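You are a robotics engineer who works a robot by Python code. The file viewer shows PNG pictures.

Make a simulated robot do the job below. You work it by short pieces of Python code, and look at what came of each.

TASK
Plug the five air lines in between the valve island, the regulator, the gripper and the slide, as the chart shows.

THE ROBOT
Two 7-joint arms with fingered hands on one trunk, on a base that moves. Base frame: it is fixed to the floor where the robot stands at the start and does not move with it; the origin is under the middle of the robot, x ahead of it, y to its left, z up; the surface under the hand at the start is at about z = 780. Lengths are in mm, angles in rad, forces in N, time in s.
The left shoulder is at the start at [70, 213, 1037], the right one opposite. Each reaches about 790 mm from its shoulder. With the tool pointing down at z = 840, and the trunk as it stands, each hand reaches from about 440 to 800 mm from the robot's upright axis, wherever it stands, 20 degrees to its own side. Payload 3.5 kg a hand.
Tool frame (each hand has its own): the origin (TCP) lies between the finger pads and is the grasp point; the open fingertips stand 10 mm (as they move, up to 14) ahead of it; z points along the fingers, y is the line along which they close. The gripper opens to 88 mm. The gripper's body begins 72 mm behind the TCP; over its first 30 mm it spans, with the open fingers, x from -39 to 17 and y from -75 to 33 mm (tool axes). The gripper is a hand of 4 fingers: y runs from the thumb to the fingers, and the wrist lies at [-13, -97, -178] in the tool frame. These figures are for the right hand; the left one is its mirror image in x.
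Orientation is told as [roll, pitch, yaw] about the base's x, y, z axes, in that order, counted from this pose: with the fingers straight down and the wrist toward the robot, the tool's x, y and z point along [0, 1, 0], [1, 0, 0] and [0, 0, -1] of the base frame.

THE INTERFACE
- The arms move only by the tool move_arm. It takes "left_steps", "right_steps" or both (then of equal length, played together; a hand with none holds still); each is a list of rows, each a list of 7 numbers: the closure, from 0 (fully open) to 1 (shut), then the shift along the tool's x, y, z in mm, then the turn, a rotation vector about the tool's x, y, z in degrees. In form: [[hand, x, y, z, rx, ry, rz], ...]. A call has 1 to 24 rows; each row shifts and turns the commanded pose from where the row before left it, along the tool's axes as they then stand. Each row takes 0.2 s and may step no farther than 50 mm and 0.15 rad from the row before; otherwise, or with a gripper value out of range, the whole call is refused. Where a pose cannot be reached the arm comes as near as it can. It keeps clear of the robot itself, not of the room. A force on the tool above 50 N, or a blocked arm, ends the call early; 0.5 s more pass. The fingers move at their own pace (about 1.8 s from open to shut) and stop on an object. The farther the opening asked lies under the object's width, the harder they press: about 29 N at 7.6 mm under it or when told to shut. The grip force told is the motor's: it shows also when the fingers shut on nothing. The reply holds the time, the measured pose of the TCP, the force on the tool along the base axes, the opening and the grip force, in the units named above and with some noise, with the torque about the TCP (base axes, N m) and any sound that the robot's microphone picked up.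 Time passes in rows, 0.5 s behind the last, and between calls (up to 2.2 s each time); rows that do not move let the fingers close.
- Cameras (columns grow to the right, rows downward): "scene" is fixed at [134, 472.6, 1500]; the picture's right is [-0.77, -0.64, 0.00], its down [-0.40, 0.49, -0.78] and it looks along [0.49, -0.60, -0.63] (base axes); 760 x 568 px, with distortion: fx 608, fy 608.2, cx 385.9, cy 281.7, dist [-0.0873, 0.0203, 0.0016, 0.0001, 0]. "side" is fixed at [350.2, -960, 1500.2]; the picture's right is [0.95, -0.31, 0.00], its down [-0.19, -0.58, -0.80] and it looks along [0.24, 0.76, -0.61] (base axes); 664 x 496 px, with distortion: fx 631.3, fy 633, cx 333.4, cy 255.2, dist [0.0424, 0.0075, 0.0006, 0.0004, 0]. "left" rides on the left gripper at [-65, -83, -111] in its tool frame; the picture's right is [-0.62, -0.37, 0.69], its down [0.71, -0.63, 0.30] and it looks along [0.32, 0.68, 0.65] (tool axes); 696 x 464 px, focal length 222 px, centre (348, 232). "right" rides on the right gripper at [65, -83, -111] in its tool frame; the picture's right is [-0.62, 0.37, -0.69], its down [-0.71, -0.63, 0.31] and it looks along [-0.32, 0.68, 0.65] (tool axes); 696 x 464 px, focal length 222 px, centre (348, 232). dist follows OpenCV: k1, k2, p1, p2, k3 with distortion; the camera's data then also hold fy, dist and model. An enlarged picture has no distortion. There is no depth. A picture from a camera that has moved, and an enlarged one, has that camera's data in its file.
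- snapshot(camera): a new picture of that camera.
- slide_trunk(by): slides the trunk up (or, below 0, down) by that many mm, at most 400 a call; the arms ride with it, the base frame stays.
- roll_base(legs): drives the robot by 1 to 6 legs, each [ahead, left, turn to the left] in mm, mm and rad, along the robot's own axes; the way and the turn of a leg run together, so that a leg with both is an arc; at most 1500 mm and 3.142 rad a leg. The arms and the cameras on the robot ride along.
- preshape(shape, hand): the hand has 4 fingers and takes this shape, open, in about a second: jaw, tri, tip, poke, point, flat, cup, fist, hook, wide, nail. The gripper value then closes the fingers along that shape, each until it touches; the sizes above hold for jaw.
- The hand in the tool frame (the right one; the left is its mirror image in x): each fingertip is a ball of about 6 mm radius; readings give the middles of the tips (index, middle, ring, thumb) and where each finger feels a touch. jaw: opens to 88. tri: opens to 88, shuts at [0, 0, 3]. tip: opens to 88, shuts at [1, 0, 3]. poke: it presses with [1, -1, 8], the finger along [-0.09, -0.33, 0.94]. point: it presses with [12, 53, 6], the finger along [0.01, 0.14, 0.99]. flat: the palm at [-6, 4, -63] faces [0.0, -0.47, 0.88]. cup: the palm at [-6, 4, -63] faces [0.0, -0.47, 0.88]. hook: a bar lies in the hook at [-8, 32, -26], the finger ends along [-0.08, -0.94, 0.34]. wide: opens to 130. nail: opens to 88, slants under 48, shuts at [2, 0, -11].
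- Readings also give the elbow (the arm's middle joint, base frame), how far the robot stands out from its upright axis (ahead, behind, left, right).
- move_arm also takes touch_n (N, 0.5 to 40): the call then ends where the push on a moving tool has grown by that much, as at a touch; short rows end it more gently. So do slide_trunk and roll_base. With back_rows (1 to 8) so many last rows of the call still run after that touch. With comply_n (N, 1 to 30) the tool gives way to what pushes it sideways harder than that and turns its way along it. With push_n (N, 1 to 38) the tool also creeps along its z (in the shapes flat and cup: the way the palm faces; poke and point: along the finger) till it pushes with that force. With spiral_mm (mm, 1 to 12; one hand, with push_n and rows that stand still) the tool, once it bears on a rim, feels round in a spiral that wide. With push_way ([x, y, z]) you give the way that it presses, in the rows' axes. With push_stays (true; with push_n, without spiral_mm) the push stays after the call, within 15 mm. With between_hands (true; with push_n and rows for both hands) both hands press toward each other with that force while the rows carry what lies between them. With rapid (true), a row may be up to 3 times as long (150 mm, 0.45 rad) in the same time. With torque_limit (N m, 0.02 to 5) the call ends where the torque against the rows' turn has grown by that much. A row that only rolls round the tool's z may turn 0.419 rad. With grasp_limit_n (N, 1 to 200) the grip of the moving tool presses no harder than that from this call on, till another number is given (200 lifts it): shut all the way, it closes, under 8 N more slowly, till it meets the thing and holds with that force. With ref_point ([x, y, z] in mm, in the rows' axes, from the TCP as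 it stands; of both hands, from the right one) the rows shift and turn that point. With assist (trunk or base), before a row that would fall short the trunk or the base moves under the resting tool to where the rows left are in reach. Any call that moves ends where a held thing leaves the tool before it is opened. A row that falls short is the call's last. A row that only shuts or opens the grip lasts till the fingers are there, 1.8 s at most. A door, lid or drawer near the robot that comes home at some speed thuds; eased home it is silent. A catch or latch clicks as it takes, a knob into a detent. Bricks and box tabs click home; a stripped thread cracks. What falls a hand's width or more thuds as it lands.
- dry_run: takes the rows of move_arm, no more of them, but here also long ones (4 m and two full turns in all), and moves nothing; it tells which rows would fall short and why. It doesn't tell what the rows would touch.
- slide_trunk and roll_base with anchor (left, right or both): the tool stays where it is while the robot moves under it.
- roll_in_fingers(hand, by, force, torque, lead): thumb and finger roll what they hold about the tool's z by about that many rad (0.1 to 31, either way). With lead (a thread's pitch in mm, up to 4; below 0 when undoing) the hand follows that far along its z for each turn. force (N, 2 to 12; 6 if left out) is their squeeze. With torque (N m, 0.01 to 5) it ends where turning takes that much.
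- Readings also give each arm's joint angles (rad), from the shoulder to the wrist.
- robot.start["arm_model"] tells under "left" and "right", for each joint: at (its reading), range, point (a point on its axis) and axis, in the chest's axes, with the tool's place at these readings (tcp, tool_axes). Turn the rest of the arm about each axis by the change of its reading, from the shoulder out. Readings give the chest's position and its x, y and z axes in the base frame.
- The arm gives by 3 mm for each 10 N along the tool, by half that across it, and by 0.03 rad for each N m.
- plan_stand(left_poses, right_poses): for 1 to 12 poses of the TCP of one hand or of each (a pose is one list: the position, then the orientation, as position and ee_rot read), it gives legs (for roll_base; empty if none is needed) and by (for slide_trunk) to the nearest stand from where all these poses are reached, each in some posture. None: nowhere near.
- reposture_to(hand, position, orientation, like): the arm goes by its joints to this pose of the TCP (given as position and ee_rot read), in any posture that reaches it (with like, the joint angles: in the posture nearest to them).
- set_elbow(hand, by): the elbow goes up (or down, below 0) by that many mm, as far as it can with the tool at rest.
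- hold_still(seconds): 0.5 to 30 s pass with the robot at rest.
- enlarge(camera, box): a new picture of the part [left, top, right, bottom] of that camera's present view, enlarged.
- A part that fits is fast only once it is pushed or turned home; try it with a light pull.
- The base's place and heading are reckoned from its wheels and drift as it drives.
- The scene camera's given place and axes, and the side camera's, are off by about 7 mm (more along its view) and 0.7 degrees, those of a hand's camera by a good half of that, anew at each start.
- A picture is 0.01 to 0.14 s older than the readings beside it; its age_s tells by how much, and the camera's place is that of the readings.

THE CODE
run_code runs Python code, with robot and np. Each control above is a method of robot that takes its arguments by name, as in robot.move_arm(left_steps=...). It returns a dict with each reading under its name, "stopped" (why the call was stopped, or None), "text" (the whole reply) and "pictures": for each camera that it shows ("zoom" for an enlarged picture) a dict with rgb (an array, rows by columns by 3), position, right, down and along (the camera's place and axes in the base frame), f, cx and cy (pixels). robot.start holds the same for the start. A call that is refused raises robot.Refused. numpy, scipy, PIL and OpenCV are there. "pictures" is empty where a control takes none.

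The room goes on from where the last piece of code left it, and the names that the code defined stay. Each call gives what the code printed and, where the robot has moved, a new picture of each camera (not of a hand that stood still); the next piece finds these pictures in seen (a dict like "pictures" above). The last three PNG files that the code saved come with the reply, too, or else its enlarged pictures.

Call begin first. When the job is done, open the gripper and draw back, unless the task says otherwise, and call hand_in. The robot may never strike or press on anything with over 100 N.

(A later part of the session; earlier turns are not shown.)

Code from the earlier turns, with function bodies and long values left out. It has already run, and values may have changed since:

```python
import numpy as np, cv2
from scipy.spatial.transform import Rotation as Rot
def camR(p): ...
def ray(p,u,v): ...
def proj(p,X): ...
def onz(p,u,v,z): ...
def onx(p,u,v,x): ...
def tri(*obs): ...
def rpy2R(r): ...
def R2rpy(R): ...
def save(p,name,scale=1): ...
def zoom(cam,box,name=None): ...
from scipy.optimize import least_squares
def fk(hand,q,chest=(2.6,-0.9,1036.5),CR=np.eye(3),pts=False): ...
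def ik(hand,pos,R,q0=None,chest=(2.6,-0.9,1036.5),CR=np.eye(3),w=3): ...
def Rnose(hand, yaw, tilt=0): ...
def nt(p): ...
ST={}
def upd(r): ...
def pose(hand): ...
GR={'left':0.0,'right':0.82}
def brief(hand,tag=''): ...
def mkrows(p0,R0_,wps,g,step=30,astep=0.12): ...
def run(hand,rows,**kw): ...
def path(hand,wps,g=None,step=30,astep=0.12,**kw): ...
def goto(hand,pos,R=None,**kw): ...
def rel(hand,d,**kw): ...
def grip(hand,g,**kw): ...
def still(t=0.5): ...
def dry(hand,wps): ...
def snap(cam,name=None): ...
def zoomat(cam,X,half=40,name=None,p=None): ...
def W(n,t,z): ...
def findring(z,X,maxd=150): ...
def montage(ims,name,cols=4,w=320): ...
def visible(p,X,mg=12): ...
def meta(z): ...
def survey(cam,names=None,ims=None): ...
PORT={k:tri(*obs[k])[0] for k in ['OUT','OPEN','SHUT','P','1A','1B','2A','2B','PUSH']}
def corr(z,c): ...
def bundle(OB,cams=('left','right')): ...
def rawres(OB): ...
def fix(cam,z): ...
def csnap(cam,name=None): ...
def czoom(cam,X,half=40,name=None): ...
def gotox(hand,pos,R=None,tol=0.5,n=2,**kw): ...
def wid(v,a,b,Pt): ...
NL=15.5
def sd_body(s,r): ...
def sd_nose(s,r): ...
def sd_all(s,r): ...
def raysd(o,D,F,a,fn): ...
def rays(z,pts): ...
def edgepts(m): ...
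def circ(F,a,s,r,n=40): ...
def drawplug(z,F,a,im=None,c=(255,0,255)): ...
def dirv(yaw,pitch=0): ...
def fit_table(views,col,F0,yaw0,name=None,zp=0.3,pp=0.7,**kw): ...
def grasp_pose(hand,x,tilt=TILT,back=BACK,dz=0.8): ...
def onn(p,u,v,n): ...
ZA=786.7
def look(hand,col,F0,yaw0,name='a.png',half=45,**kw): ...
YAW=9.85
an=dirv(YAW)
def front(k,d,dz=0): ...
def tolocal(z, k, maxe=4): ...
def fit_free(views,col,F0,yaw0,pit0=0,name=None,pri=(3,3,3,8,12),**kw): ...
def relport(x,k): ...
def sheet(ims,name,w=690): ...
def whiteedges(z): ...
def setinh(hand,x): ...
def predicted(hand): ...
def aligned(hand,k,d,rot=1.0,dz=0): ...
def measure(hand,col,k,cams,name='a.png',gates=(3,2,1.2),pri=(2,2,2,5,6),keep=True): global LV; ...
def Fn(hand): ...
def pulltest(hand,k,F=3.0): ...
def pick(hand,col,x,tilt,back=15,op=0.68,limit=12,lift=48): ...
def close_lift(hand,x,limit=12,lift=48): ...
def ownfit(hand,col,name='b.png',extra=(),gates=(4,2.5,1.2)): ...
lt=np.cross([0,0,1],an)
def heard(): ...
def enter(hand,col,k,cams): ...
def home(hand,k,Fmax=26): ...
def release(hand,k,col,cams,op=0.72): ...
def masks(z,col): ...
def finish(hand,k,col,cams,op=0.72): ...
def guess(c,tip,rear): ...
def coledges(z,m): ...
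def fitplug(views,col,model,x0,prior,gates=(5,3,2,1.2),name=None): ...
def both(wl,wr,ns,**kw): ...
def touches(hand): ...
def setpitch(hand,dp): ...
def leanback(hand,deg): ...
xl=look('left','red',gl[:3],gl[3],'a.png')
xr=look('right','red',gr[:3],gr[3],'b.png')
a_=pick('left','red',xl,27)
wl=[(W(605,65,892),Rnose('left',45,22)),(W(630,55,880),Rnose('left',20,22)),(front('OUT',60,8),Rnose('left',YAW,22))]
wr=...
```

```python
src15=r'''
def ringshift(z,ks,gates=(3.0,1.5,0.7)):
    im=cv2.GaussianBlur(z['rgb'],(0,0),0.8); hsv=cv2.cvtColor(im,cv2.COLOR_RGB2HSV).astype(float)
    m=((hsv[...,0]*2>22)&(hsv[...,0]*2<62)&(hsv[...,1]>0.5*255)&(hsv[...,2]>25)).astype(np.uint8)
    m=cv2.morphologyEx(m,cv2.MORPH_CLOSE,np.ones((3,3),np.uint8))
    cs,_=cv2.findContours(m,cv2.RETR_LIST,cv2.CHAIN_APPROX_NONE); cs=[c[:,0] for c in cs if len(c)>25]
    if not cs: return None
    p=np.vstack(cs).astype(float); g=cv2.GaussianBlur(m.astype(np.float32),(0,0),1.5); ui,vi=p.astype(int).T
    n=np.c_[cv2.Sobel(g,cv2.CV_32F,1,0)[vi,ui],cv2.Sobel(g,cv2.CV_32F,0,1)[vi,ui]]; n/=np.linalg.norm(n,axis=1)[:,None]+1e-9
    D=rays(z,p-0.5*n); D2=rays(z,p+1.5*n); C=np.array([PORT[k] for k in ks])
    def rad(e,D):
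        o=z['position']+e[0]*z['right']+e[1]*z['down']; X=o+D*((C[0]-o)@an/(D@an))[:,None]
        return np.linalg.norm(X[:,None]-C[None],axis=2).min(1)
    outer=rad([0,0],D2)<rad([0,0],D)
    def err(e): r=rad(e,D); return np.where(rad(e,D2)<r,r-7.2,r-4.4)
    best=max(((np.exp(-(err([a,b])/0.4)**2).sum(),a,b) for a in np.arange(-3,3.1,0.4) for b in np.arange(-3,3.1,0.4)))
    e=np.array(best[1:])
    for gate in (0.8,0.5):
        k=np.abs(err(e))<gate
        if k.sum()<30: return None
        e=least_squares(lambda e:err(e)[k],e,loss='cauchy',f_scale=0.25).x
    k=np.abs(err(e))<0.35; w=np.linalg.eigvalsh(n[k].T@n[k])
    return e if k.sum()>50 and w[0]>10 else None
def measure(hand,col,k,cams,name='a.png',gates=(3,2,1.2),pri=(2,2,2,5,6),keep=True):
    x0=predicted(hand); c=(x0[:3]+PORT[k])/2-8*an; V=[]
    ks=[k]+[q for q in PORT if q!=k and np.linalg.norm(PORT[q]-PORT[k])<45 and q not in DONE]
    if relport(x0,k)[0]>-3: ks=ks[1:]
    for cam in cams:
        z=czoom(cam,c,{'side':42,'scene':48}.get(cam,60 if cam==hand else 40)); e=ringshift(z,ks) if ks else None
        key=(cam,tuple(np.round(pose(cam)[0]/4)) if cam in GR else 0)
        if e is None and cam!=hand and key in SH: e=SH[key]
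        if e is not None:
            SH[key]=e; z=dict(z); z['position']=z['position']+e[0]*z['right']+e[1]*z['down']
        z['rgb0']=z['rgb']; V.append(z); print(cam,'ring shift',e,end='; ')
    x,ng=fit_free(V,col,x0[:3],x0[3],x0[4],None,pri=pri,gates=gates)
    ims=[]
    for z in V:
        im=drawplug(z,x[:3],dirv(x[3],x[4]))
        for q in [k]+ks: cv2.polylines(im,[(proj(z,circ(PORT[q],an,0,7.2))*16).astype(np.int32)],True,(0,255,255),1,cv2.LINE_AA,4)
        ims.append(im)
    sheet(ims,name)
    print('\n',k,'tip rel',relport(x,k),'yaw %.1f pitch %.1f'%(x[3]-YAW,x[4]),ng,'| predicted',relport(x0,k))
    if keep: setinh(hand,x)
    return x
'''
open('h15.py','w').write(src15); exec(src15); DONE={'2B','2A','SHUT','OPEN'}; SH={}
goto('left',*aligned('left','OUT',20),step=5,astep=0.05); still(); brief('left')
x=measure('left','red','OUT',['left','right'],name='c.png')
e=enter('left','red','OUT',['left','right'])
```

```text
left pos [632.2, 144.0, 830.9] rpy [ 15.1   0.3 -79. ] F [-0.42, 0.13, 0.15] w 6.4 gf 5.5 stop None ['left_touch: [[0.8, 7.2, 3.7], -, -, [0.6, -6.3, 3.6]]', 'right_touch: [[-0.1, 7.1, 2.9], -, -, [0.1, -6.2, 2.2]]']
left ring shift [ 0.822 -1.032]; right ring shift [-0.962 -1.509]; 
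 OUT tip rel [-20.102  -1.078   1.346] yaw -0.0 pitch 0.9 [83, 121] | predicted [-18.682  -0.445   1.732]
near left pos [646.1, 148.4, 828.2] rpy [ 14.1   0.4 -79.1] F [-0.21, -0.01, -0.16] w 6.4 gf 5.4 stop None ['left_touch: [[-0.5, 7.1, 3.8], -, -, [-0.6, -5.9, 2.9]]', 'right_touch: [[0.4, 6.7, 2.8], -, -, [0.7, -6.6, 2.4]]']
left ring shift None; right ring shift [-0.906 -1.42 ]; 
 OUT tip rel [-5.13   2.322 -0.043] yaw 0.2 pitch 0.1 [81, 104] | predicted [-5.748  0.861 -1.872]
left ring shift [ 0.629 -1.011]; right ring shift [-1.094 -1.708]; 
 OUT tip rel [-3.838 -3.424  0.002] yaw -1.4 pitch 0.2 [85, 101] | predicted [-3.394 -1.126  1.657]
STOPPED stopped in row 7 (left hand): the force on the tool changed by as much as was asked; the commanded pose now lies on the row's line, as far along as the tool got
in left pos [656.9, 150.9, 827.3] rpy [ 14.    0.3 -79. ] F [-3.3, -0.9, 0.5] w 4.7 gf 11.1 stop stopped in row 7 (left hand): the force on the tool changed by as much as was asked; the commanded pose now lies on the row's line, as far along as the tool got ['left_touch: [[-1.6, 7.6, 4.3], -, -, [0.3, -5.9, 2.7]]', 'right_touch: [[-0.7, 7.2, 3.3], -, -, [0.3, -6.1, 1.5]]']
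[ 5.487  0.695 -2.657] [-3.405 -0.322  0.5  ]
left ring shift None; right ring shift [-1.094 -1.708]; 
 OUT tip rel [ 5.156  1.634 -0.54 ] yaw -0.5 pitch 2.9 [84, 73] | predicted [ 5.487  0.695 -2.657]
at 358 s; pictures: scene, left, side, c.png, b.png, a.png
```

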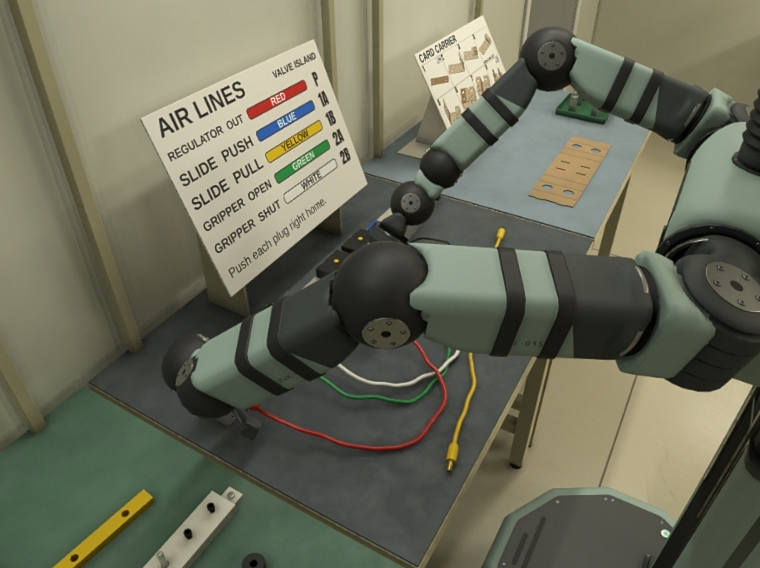

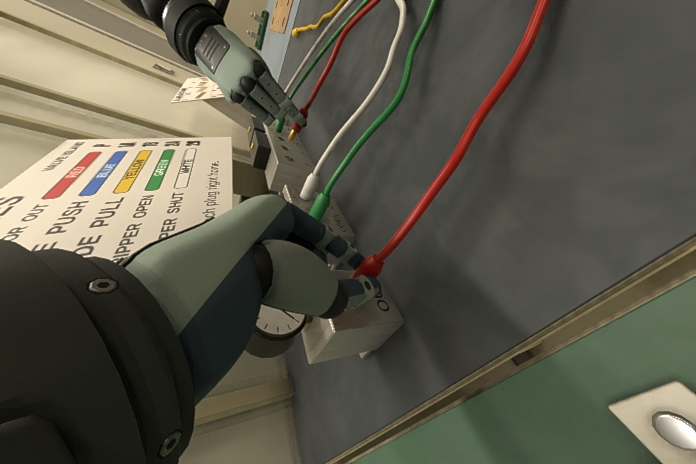

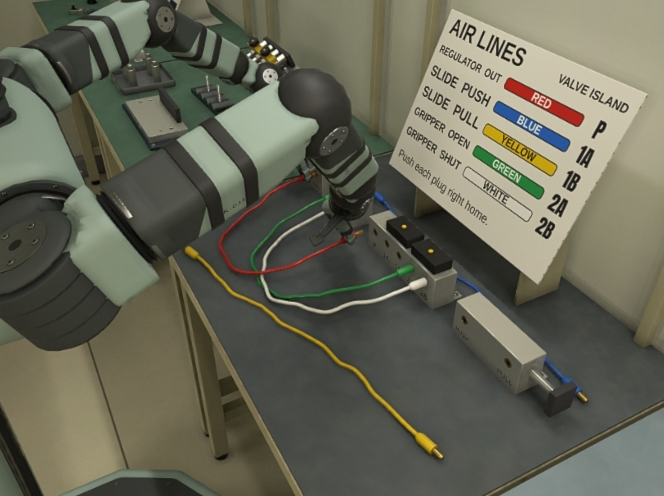

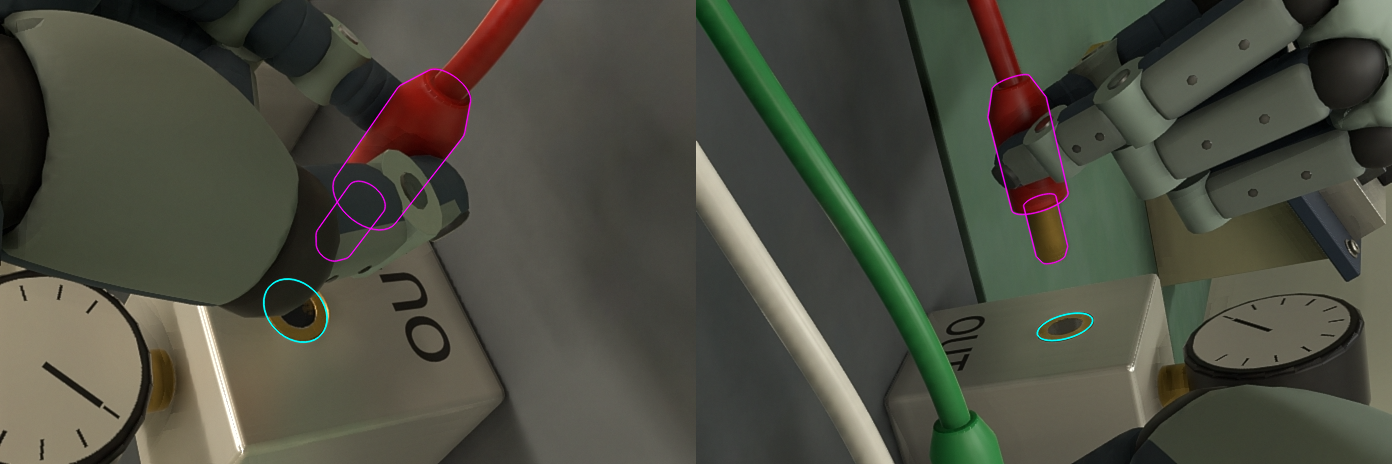

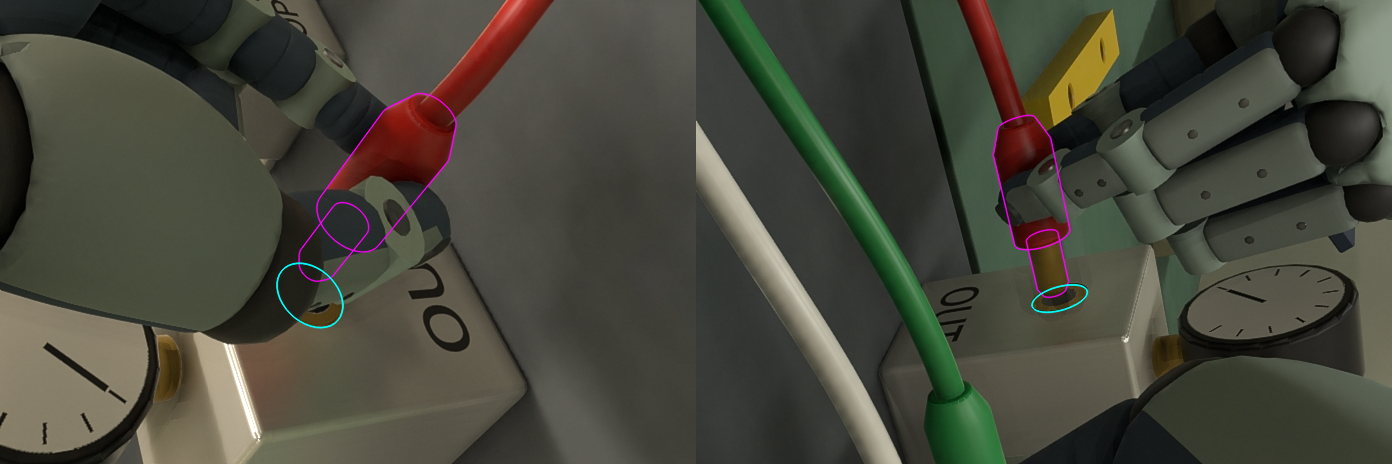

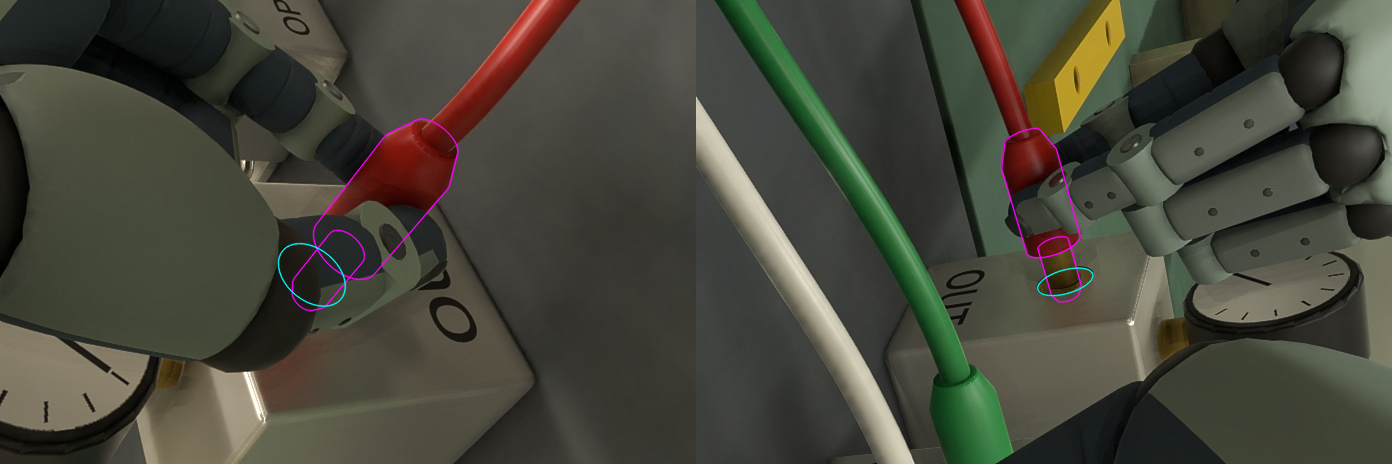

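```python
def pushto(hand,k,depth=10,Fmax=8.5):
    run(hand,[[1.0,0,0,0,0,0,0]]*3,grasp_limit_n=30)
    for i in range(8):
        f=Fn(hand); lat=np.clip(f[1]*0.25,-1,1)*lt+np.clip(f[2]*0.25,-1,1)*np.array([0,0,1])
        rel(hand,an*1.6+lat,step=1,touch_n=10); e=relport(predicted(hand),k); print('  ',e,Fn(hand),touches(hand),heard())
        if e[0]>depth or Fn(hand)[0]<-Fmax: break
def regrip(hand,col,k,cams,tilt=26,back=17.5):
    x=measure(hand,col,k,cams,name='b.png'); d=relport(x,k)[0]
    if d<8: print('too shallow'); return False
    rel(hand,-an*float(np.clip(-Fn(hand)[0]*0.25,0,2.5))); grip(hand,0.76)
    p,R=pose(hand); G=p+R@np.array([0,-0.3,3.]); G=G+an*((front(k,NL-d+back)-G)@an)
    R=Rnose(hand,YAW,tilt); goto(hand,G-R@np.array([0,-0.3,3.]),R,step=2,astep=0.03,touch_n=4); still(); brief(hand,'regrip')
    setinh(hand,np.r_[front(k,NL-d),YAW,0]); x=measure(hand,col,k,cams,name='a.png')
    p,R=pose(hand); print('pinch point of plug in tool',R.T@(x[:3]-back*dirv(x[3],x[4])-p)); return True
def closein(hand):
    run(hand,[[1.0,0,0,0,0,0,0]]*3,grasp_limit_n=10); print(Fn(hand),touches(hand),ST[hand+'_grasp_force'])
    for i in range(3):
        f=Fn(hand)
        if np.hypot(f[1],f[2])<0.8: break
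        rel(hand,np.clip(f[1]*0.35,-1,1)*lt+np.clip(f[2]*0.35,-1,1)*np.array([0,0,1])); still(); print(Fn(hand),touches(hand))
pushto('left','OUT'); regrip('left','red','OUT',['left','right'])
```

```text
[5.889 0.542 0.539] [-3.915 -0.335 -0.3  ] ['[[-0.7, 7.6, 4.6], -, -, [0.1, -5.7, 1.8]]'] []
   [8.879 0.226 0.439] [-3.054  0.53  -0.3  ] ['[[-0.7, 7.2, 3.6], -, -, [-0.1, -4.4, 2.1]]'] []
   [ 9.2   -0.845  2.639] [-4.211 -0.284 -0.6  ] ['[[-1.3, 8.3, 3.9], -, -, [0.0, -5.2, 2.0]]'] []
   [9.427 1.044 0.239] [-5.41  -0.177 -0.2  ] ['[[-0.5, 8.1, 4.3], -, -, [-0.3, -5.5, 1.8]]'] []
   [11.066  0.496  1.039] [-8.156 -0.208  0.5  ] ['[[-1.2, 8.9, 4.8], -, -, [1.0, -4.6, 1.7]]'] []
left ring shift None; right ring shift None; 
 OUT tip rel [ 9.989 -0.377 -0.186] yaw -0.4 pitch 1.5 [58, 54] | predicted [11.066  0.496  1.039]
regrip left pos [657.7, 149.6, 829.1] rpy [ 25.8  -0.1 -80. ] F [-0.34, 0.37, 0.07] w 22.5 gf 0.1 stop None ['right_touch: [[0.2, 6.3, 3.2], -, -, [1.3, -6.6, 2.8]]']
left ring shift None; right ring shift [-1.094 -1.708]; 
 OUT tip rel [ 9.507 -1.388 -0.314] yaw -1.6 pitch 1.5 [71, 52] | predicted [9.989 0.    0.   ]
pinch point of plug in tool [-1.742  1.273  5.745]
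at 368 s; pictures: scene, left, side, b.png, a.png
```

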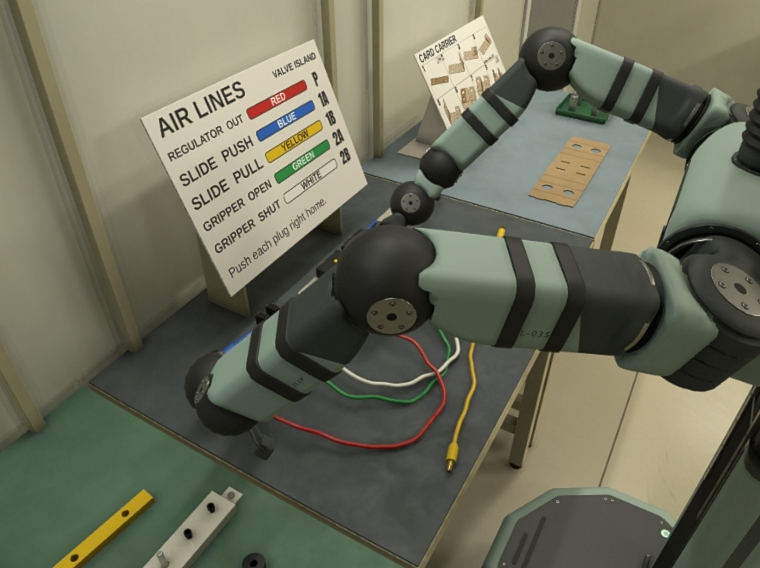

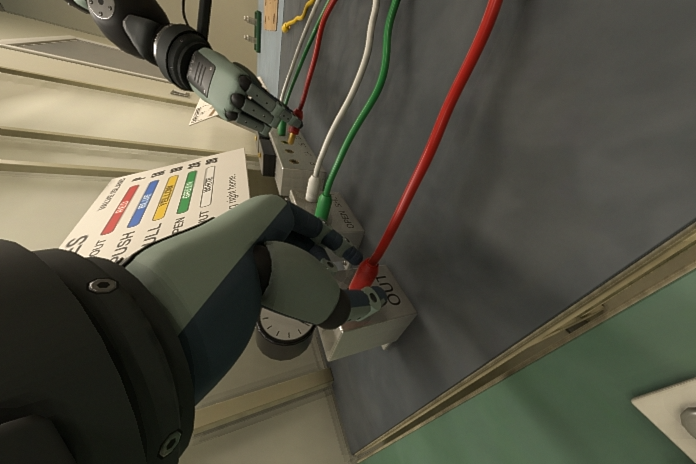

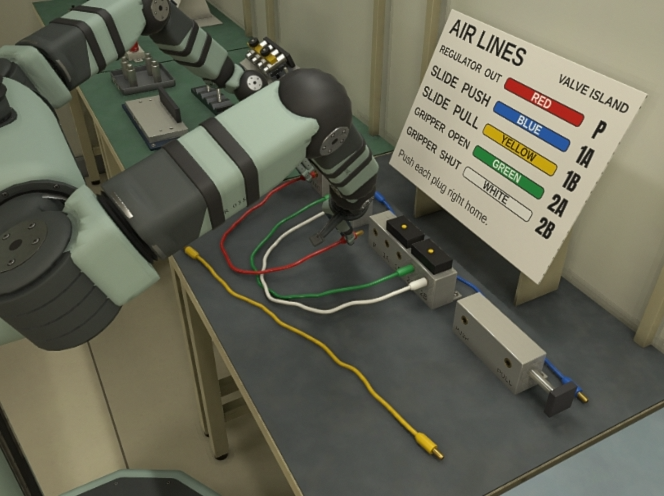

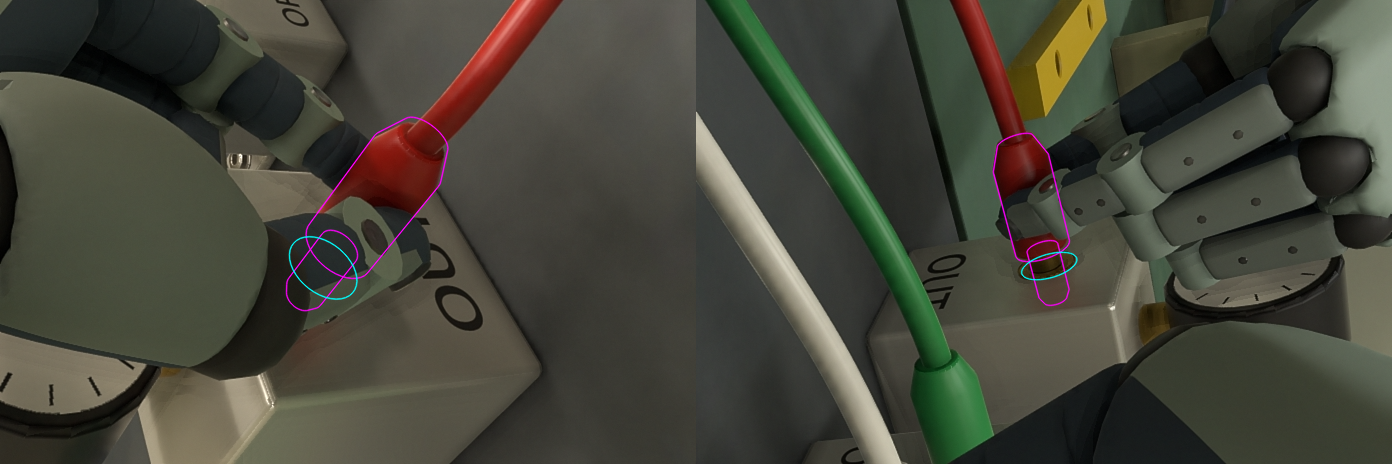

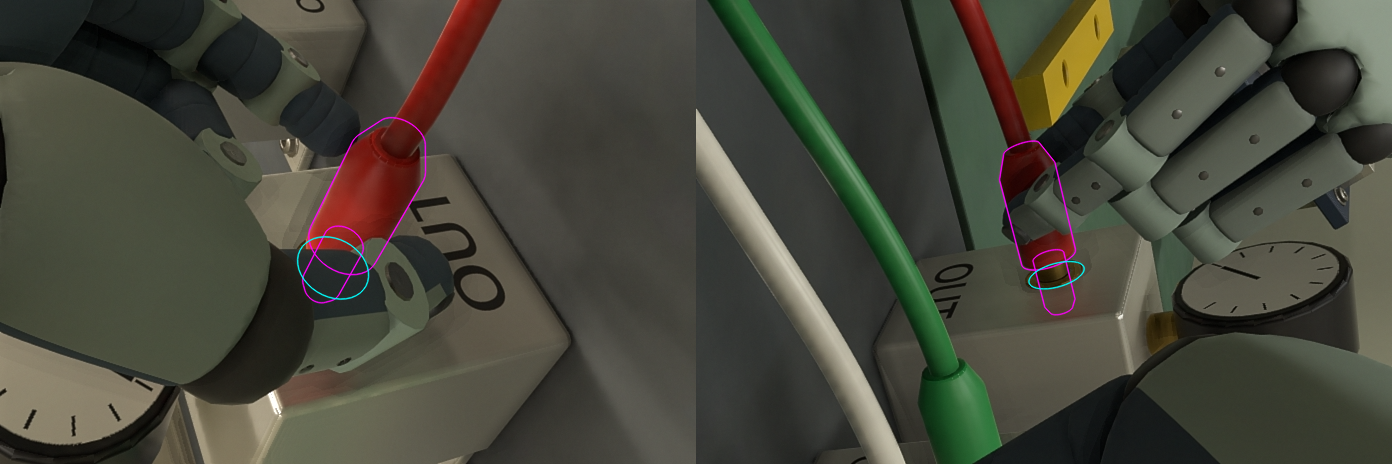

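```python
rel('left',np.array([0,0,-2.5])-1.0*lt-0.5*an); still()
closein('left'); setinh('left',np.r_[front('OUT',5.7),YAW,0])
ok=home('left','OUT',Fmax=19); print(ok)
if ok: DONE.add('OUT'); finish('left','OUT','red',['right','left'],op=0.74)
```

```text
[0.057 0.213 0.45 ] ['[[-0.4, 7.0, 3.4], -, -, [0.0, -6.0, 3.1]]'] 10.3
grip 28.8 [0.856 0.603 0.   ] []
   [10.682  0.456 -0.143] [-2.532  0.034 -0.4  ] 29.0 ['[[-0.9, 6.4, 2.4], -, -, [-0.7, -6.5, 2.1]]'] [] 
   [10.824  0.126 -0.914] [-5.372  0.628  0.8  ] 29.1 ['[[-1.5, 6.4, 3.3], -, -, [-0.5, -5.1, 1.9]]'] [] 
   [11.316  0.007 -1.014] [-8.126 -0.619  1.7  ] 29.3 ['[[-0.7, 7.1, 2.7], -, -, [-1.9, -6.4, 2.2]]'] [] 
   [13.472 -1.094 -0.12 ] [-12.846  -0.916   1.7  ] 29.5 ['[[-0.9, 7.7, 3.3], -, -, [-2.5, -5.8, 1.4]]'] [] 
   [13.837 -0.247 -1.056] [-15.283  -1.508   0.5  ] 28.6 ['[[-1.5, 7.3, 2.4], -, -, [-2.2, -5.9, 2.2]]'] [] 
   [18.152 -1.559 -1.057] [-10.623  -0.388   0.2  ] 28.9 ['[[-1.3, 6.9, 2.7], -, -, [-1.4, -6.3, 1.6]]'] ['heard: snap'] 
True
stop [18.22  -1.165 -0.957] [-11.45   -1.057   1.   ] []
  pull [-10.078   0.704   0.88 ] [17.98  -1.317 -0.85 ] []
  pull [-3.429  0.534  0.63 ] [16.419 -0.368  1.629] []
  pull [-0.17   1.126  0.67 ] [15.244 -0.198 -0.629] []
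  pull [ 2.301 -0.897 -0.49 ] [15.034  0.31  -0.129] []
  pull [ 3.185 -0.594 -0.45 ] [15.218  0.821  0.671] []
  rest [-0.951 -0.099  0.04 ]
open left pos [664.1, 149.8, 825.2] rpy [ 26.   -0.1 -80. ] F [-0.4, 0.0, -0.27] w 26.0 gf 0.0 stop None ['right_touch: [[0.5, 6.6, 3.3], -, -, [1.1, -6.1, 2.0]]']
clear left pos [635.2, 143.4, 894.9] rpy [ 26.   -0.1 -80. ] F [0.14, 0.05, -0.26] w 25.4 gf 0.0 stop None ['right_touch: [[-0.3, 8.2, 3.1], -, -, [-0.4, -4.9, 2.5]]']
at 391 s; pictures: scene, left, side, a.png
```

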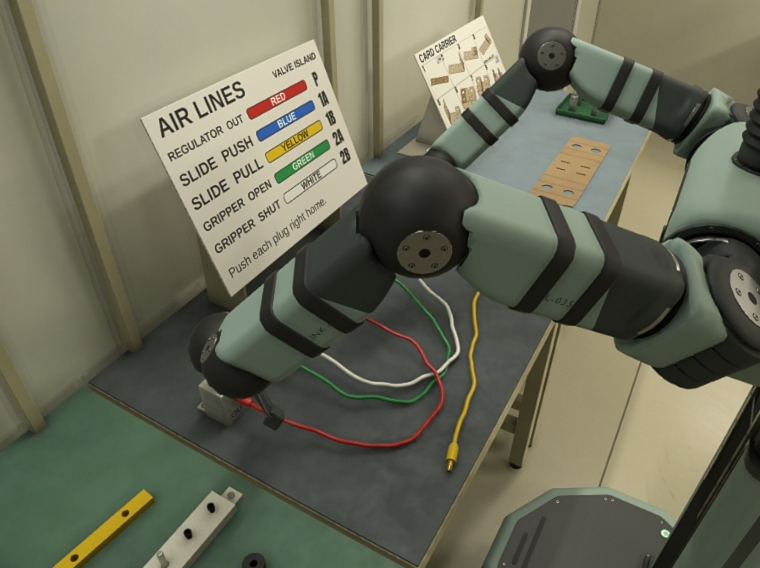

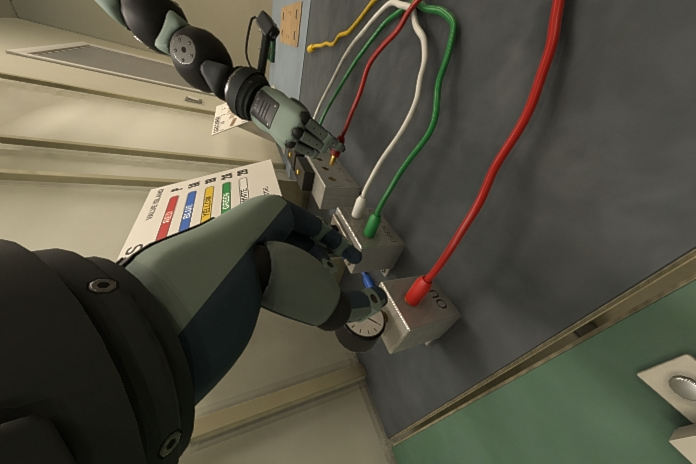

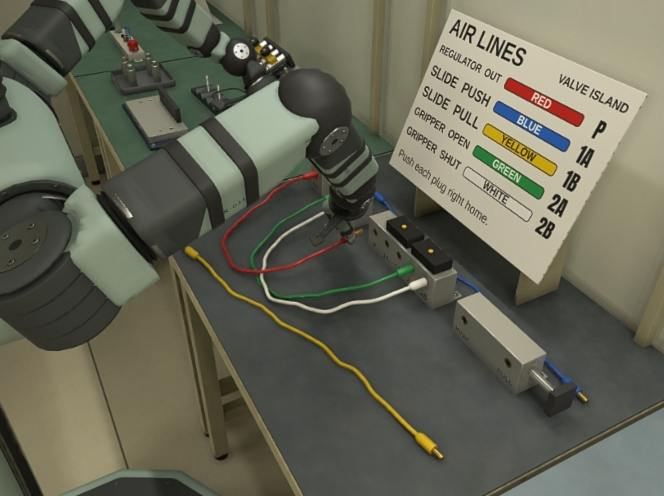

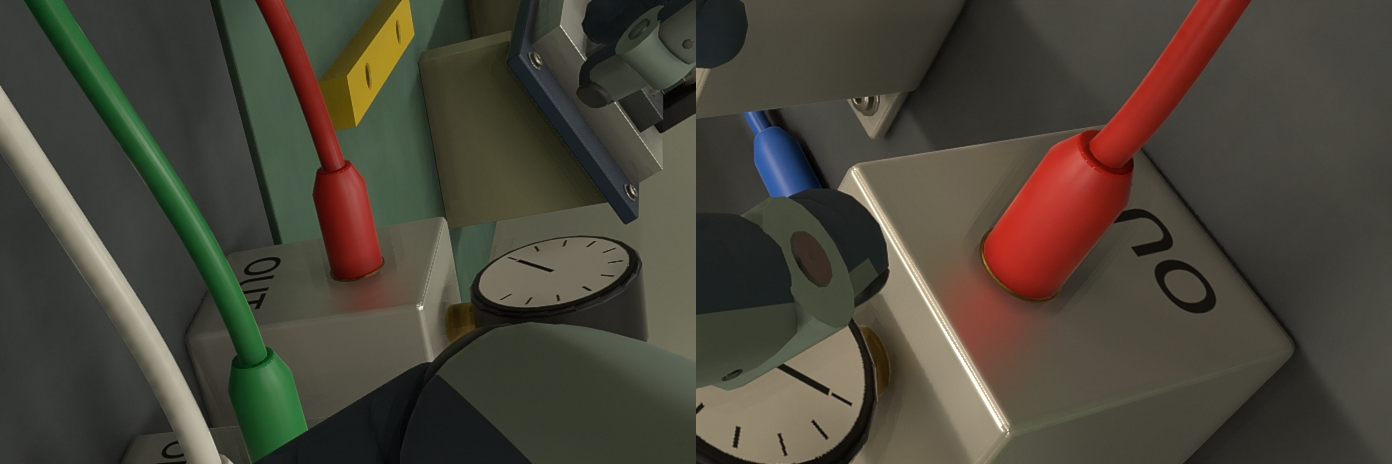

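```python
src15=src15.replace("e=ringshift(z,ks) if ks else None","""e=ringshift(z,ks) if ks else None
        if cam==hand:
            es=[] if e is None else [e]; full=csnap(cam)
            for q in ks:
                if q!=k and visible(full,PORT[q],25):
                    e2=ringshift(czoom(cam,PORT[q],42),[q])
                    if e2 is not None: es.append(e2)
            e=np.mean(es,0) if es else None; print(len(es),end=' ')""")
exec(src15)
src16=r'''
def enter(hand,col,k,cams):
    for i in range(3):
        goto(hand,*aligned(hand,k,17),step=5,astep=0.05,touch_n=5); still(); x=measure(hand,col,k,cams,name='c.png')
        if abs(x[3]-YAW)<2 and abs(x[4])<2: break
    brief(hand,'far'); e=relport(x,k)
    rel(hand,(-5-e[0])*an-e[1]*lt-np.array([0,0,e[2]]),step=3); still()
    x=measure(hand,col,k,cams,name='b.png'); e=relport(x,k)
    rel(hand,(-2.5-e[0])*an-np.clip(e[1]*0.7,-1.2,1.2)*lt-np.array([0,0,e[2]]),step=2)
    rel(hand,an*10,step=1.5,touch_n=3.5); brief(hand,'in'); print(relport(predicted(hand),k),Fn(hand))
    x=measure(hand,col,k,cams,name='a.png'); return relport(x,k)
'''
exec(src16)
goto('left',W(625,10,885),Rnose('left',20,26)); still()
x=measure('right','red','P',['right','left'],name='c.png',gates=(4,2.5,1.2))
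e=enter('right','red','P',['right','left'])
```

```text
2 right ring shift [ 0.258 -1.627]; left ring shift [ 1.123 -0.089]; 
 P tip rel [-26.491   3.808   9.872] yaw 1.6 pitch 9.8 [83, 108] | predicted [-26.561   2.65    7.043]
1 right ring shift [-0.529 -0.487]; left ring shift [ 0.919 -0.227]; 
 P tip rel [-16.37   -0.784   1.555] yaw -0.1 pitch 1.7 [83, 99] | predicted [-16.462   0.704   0.995]
far right pos [676.0, -92.6, 829.0] rpy [-9.9 -0.2 98.1] F [-0.26, 0.04, -0.03] w 10.3 gf 5.3 stop None ['right_touch: [[-0.1, 6.1, 2.8], -, -, [-0.6, -4.2, 2.5]]']
1 right ring shift [ 1.508 -1.455]; left ring shift [ 1.133 -0.086]; 
 P tip rel [-5.85   1.391 -0.874] yaw -0.3 pitch 1.5 [88, 76] | predicted [-6.638 -0.85  -1.345]
STOPPED stopped in row 7 (right hand): the force on the tool changed by as much as was asked; the commanded pose now lies on the row's line, as far along as the tool got
in right pos [697.6, -88.8, 826.9] rpy [-9.8 -0.2 98.2] F [-2.4, 0.3, -0.4] w 8.6 gf 11.9 stop stopped in row 7 (right hand): the force on the tool changed by as much as was asked; the commanded pose now lies on the row's line, as far along as the tool got ['right_touch: [[0.3, 7.7, 3.2], -, -, [0.8, -4.2, 2.7]]']
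[ 6.344  1.538 -0.107] [-2.313  0.706 -0.4  ]
1 right ring shift [ 0.245 -0.255]; left ring shift [ 1.133 -0.086]; 
 P tip rel [ 5.05  -0.215 -0.179] yaw -0.5 pitch 2.3 [85, 55] | predicted [ 6.344  1.538 -0.107]
at 399 s; pictures: scene, right, left, side, c.png, b.png, a.png
```

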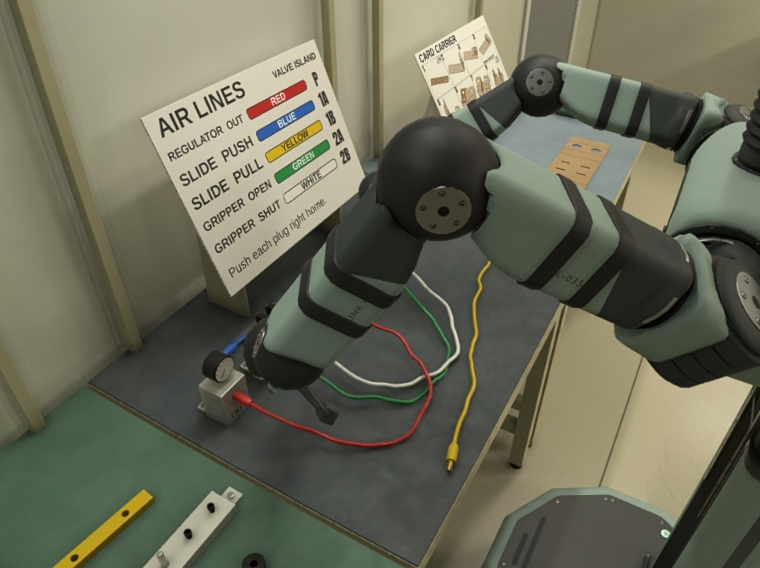

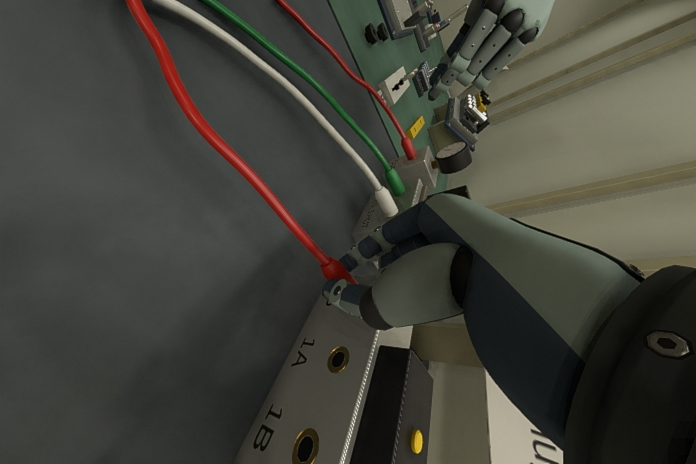

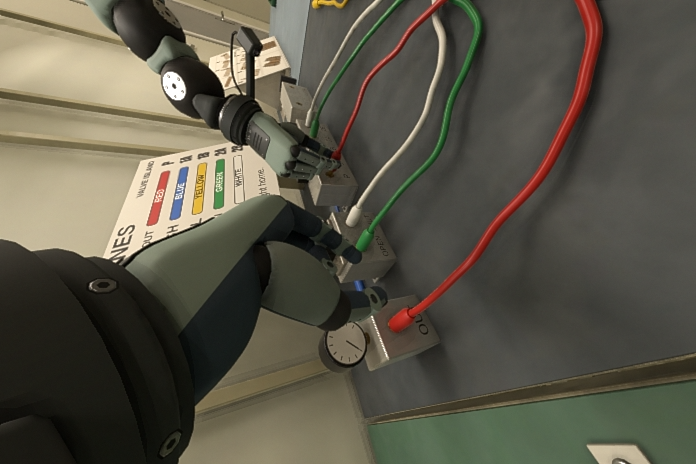

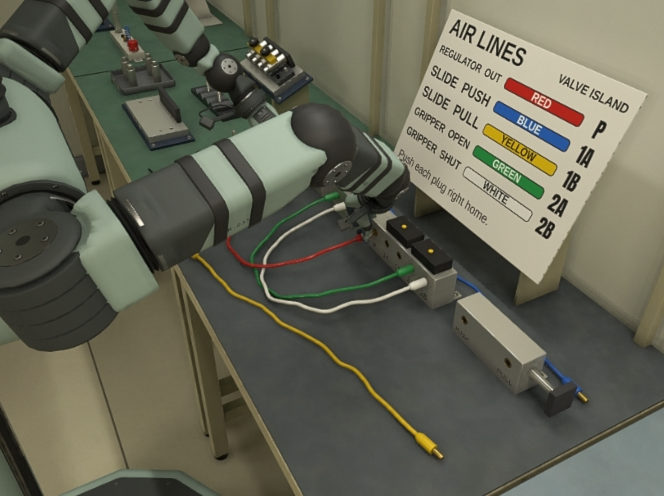

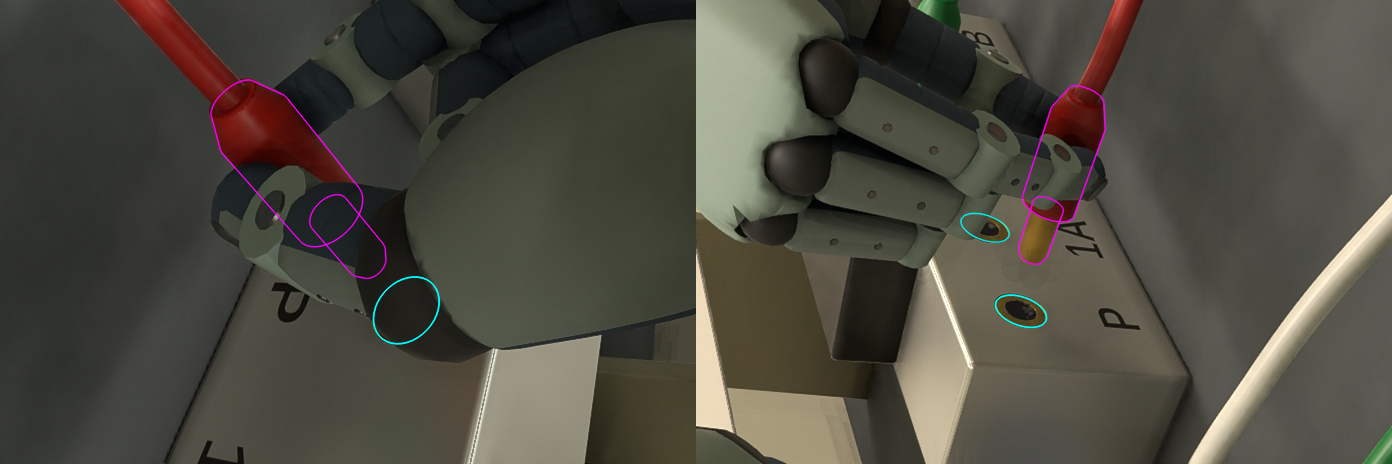

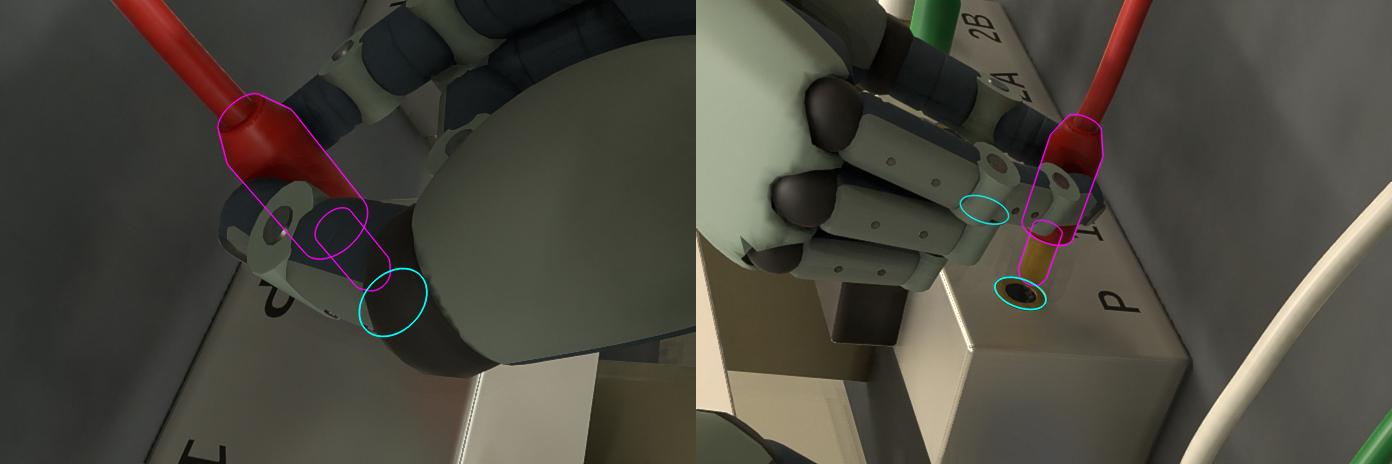

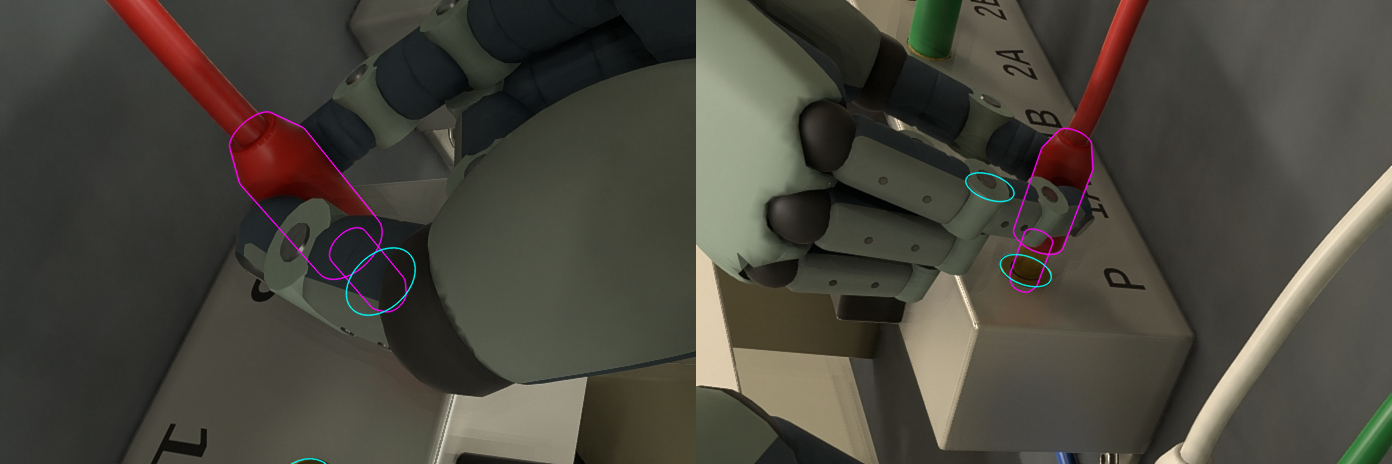

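```python
rel('right',np.array([0,0,0.6])+0.5*an)
ok=home('right','P',Fmax=18); print(ok)
if ok: DONE.add('P'); finish('right','P','red',['left','right'],op=0.74)
```

```text
grip 29.2 [-2.482  0.553 -0.59 ] []
   [ 5.693 -0.022  0.821] [-4.9   -0.164 -0.2  ] 28.6 ['[[1.1, 8.4, 3.4], -, -, [0.5, -3.8, 2.3]]'] [] 
   [ 8.328 -0.523  0.158] [-3.56   1.126  0.   ] 29.1 ['[[0.9, 9.1, 3.1], -, -, [1.0, -4.1, 2.3]]'] [] 
   [ 9.313 -0.694  1.158] [-4.091  0.406 -0.4  ] 29.1 ['[[1.1, 9.1, 3.8], -, -, [1.4, -4.1, 2.2]]'] [] 
   [11.29   0.789  0.895] [-6.464 -0.4   -0.1  ] 29.6 ['[[0.9, 8.6, 2.8], -, -, [0.6, -3.9, 1.4]]'] [] 
   [10.915 -0.137  1.03 ] [-9.873 -1.331  0.4  ] 29.2 ['[[0.7, 7.9, 3.3], -, -, [2.1, -5.0, 1.8]]'] [] 
   [13.357  0.014  0.471] [-12.949  -1.507   1.   ] 29.7 ['[[0.5, 8.2, 2.7], -, -, [2.1, -5.0, 2.3]]'] [] 
   [13.768  0.037  0.768] [-13.621  -1.289   0.8  ] 29.3 ['[[1.5, 8.1, 3.3], -, -, [2.3, -4.4, 1.5]]'] [] 
   [14.524 -0.775  1.974] [-16.144  -2.373   0.7  ] 29.0 ['[[1.0, 7.4, 3.2], -, -, [2.0, -4.8, 2.5]]'] [] 
   [16.917 -0.417  0.968] [-12.778  -0.522  -0.9  ] 29.1 ['[[1.0, 8.4, 3.7], -, -, [2.4, -4.9, 2.2]]'] ['heard: snap'] 
True
stop [17.712 -2.112  1.547] [-17.022  -1.003  -0.7  ] []
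  pull [-13.118  -0.087   1.46 ] [17.445 -2.217  1.664] []
  pull [-7.224 -0.217  0.64 ] [16.772 -1.059  2.301] []
  pull [-4.576  1.414 -1.53 ] [16.217 -1.374  2.459] []
  pull [-0.503  1.782 -0.03 ] [13.709 -1.245  2.22 ] []
  pull [ 0.919  1.14  -0.63 ] [13.821 -0.046  2.882] []
  pull [ 2.429  2.126 -2.13 ] [13.719 -0.631  2.985] []
  pull [ 3.021  1.85  -0.93 ] [13.603 -0.713  2.885] []
  rest [1.463 1.705 0.1  ]
open right pos [707.1, -88.8, 828.0] rpy [-9.9 -0.2 98.2] F [0.09, 0.53, 0.01] w 26.6 gf 0.0 stop None []
clear right pos [676.3, -94.2, 896.1] rpy [-9.9 -0.2 98.2] F [-0.3, 0.09, -0.18] w 26.6 gf 0.0 stop None []
at 425 s; pictures: scene, right, side, a.png
```

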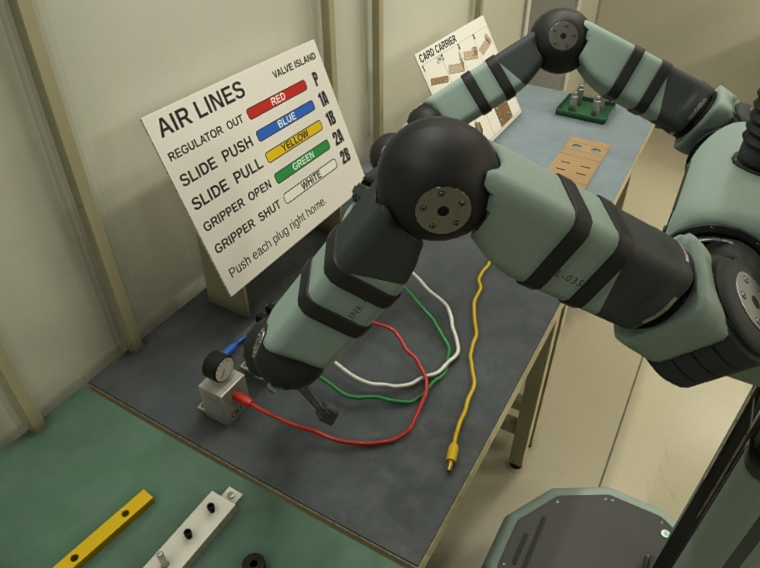

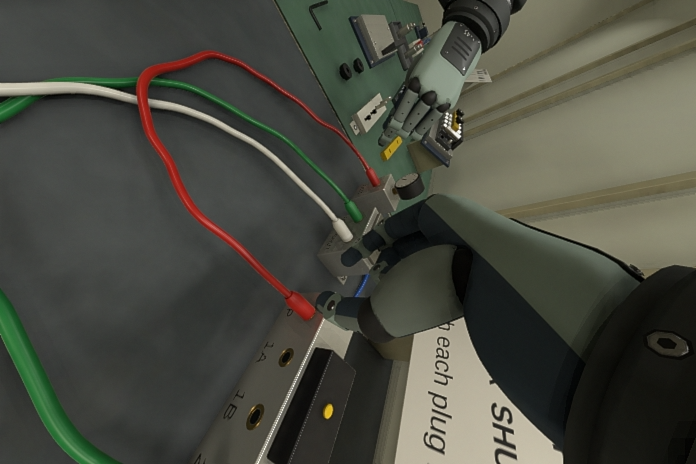

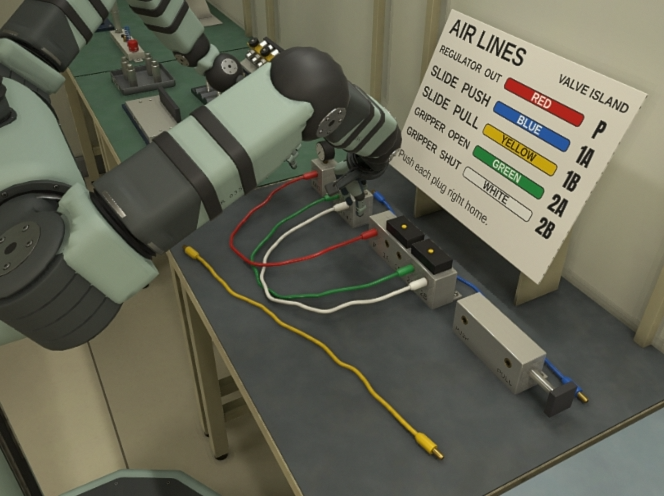

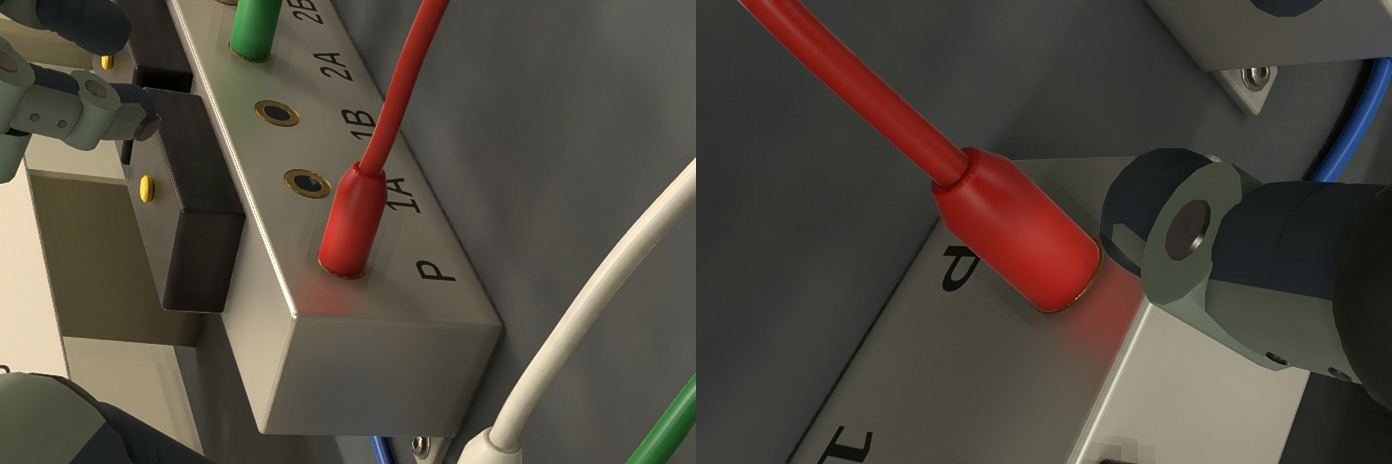

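```python
both([(W(570,20,930),Rnose('left',60,15))],[(W(600,-400,930),Rnose('right',-30,15))],[12])
goto('right',W(560,-560,930),Rnose('right',-70,15))
upd(robot.slide_trunk(by=130)); print(ST['chest position'],ST['trunk travel left (down, up)'])
sc=csnap('scene'); sd=csnap('side')
gl=guess(sc,(449,471),(455,444)); gr=guess(sd,(442,458),(418,435))
for t0,n0 in [(-280,93),(-360,93),(-360,50),(-280,20)]:
    out=[]
    for tilt in (15,25,33):
        p,R=grasp_pose('left',gl,tilt=tilt,back=15,dz=0); q,e,m=ik('left',p,R,chest=W(n0,t0,1255),CR=Rot.from_euler('z',0.1726).as_matrix()); out.append((tilt,round(e,1),round(m,2)))
    print(t0,n0,out)
for tilt in (20,30):
    p,R=grasp_pose('left',gl,tilt=tilt,back=15,dz=0); print(tilt,dry('left',[(p+[0,0,55],R),(p,R)])[:400])
```

```text
[144.5, -260.1, 1258.4] [-821.0, 19.0]
guess [389.033 -45.182 786.7  ] 114.42713084220065 46.262814546343
guess [ 536.44  -622.972  786.7  ] -70.58367232035796 44.68087184042435
-280 93 [(15, np.float64(0.2), np.float64(0.15)), (25, np.float64(0.1), np.float64(0.08)), (33, np.float64(0.1), np.float64(0.03))]
-360 93 [(15, np.float64(0.1), np.float64(0.32)), (25, np.float64(0.1), np.float64(0.22)), (33, np.float64(0.1), np.float64(0.16))]
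-360 50 [(15, np.float64(0.0), np.float64(0.47)), (25, np.float64(0.0), np.float64(0.34)), (33, np.float64(0.1), np.float64(0.25))]
-280 20 [(15, np.float64(0.0), np.float64(0.36)), (25, np.float64(0.1), np.float64(0.25)), (33, np.float64(0.1), np.float64(0.16))]
20 every row is in reach
left fingertips at the last pose, as now bent (base frame): [[412.0, 19.0, 787.0], [396.0, 4.0, 829.0], [389.0, 12.0, 840.0], [380.0, 4.0, 788.0]]
30 every row is in reach
left fingertips at the last pose, as now bent (base frame): [[413.0, 19.0, 787.0], [399.0, -3.0, 827.0], [393.0, 3.0, 840.0], [380.0, 4.0, 788.0]]
at 432 s; pictures: scene, right, left, side
```

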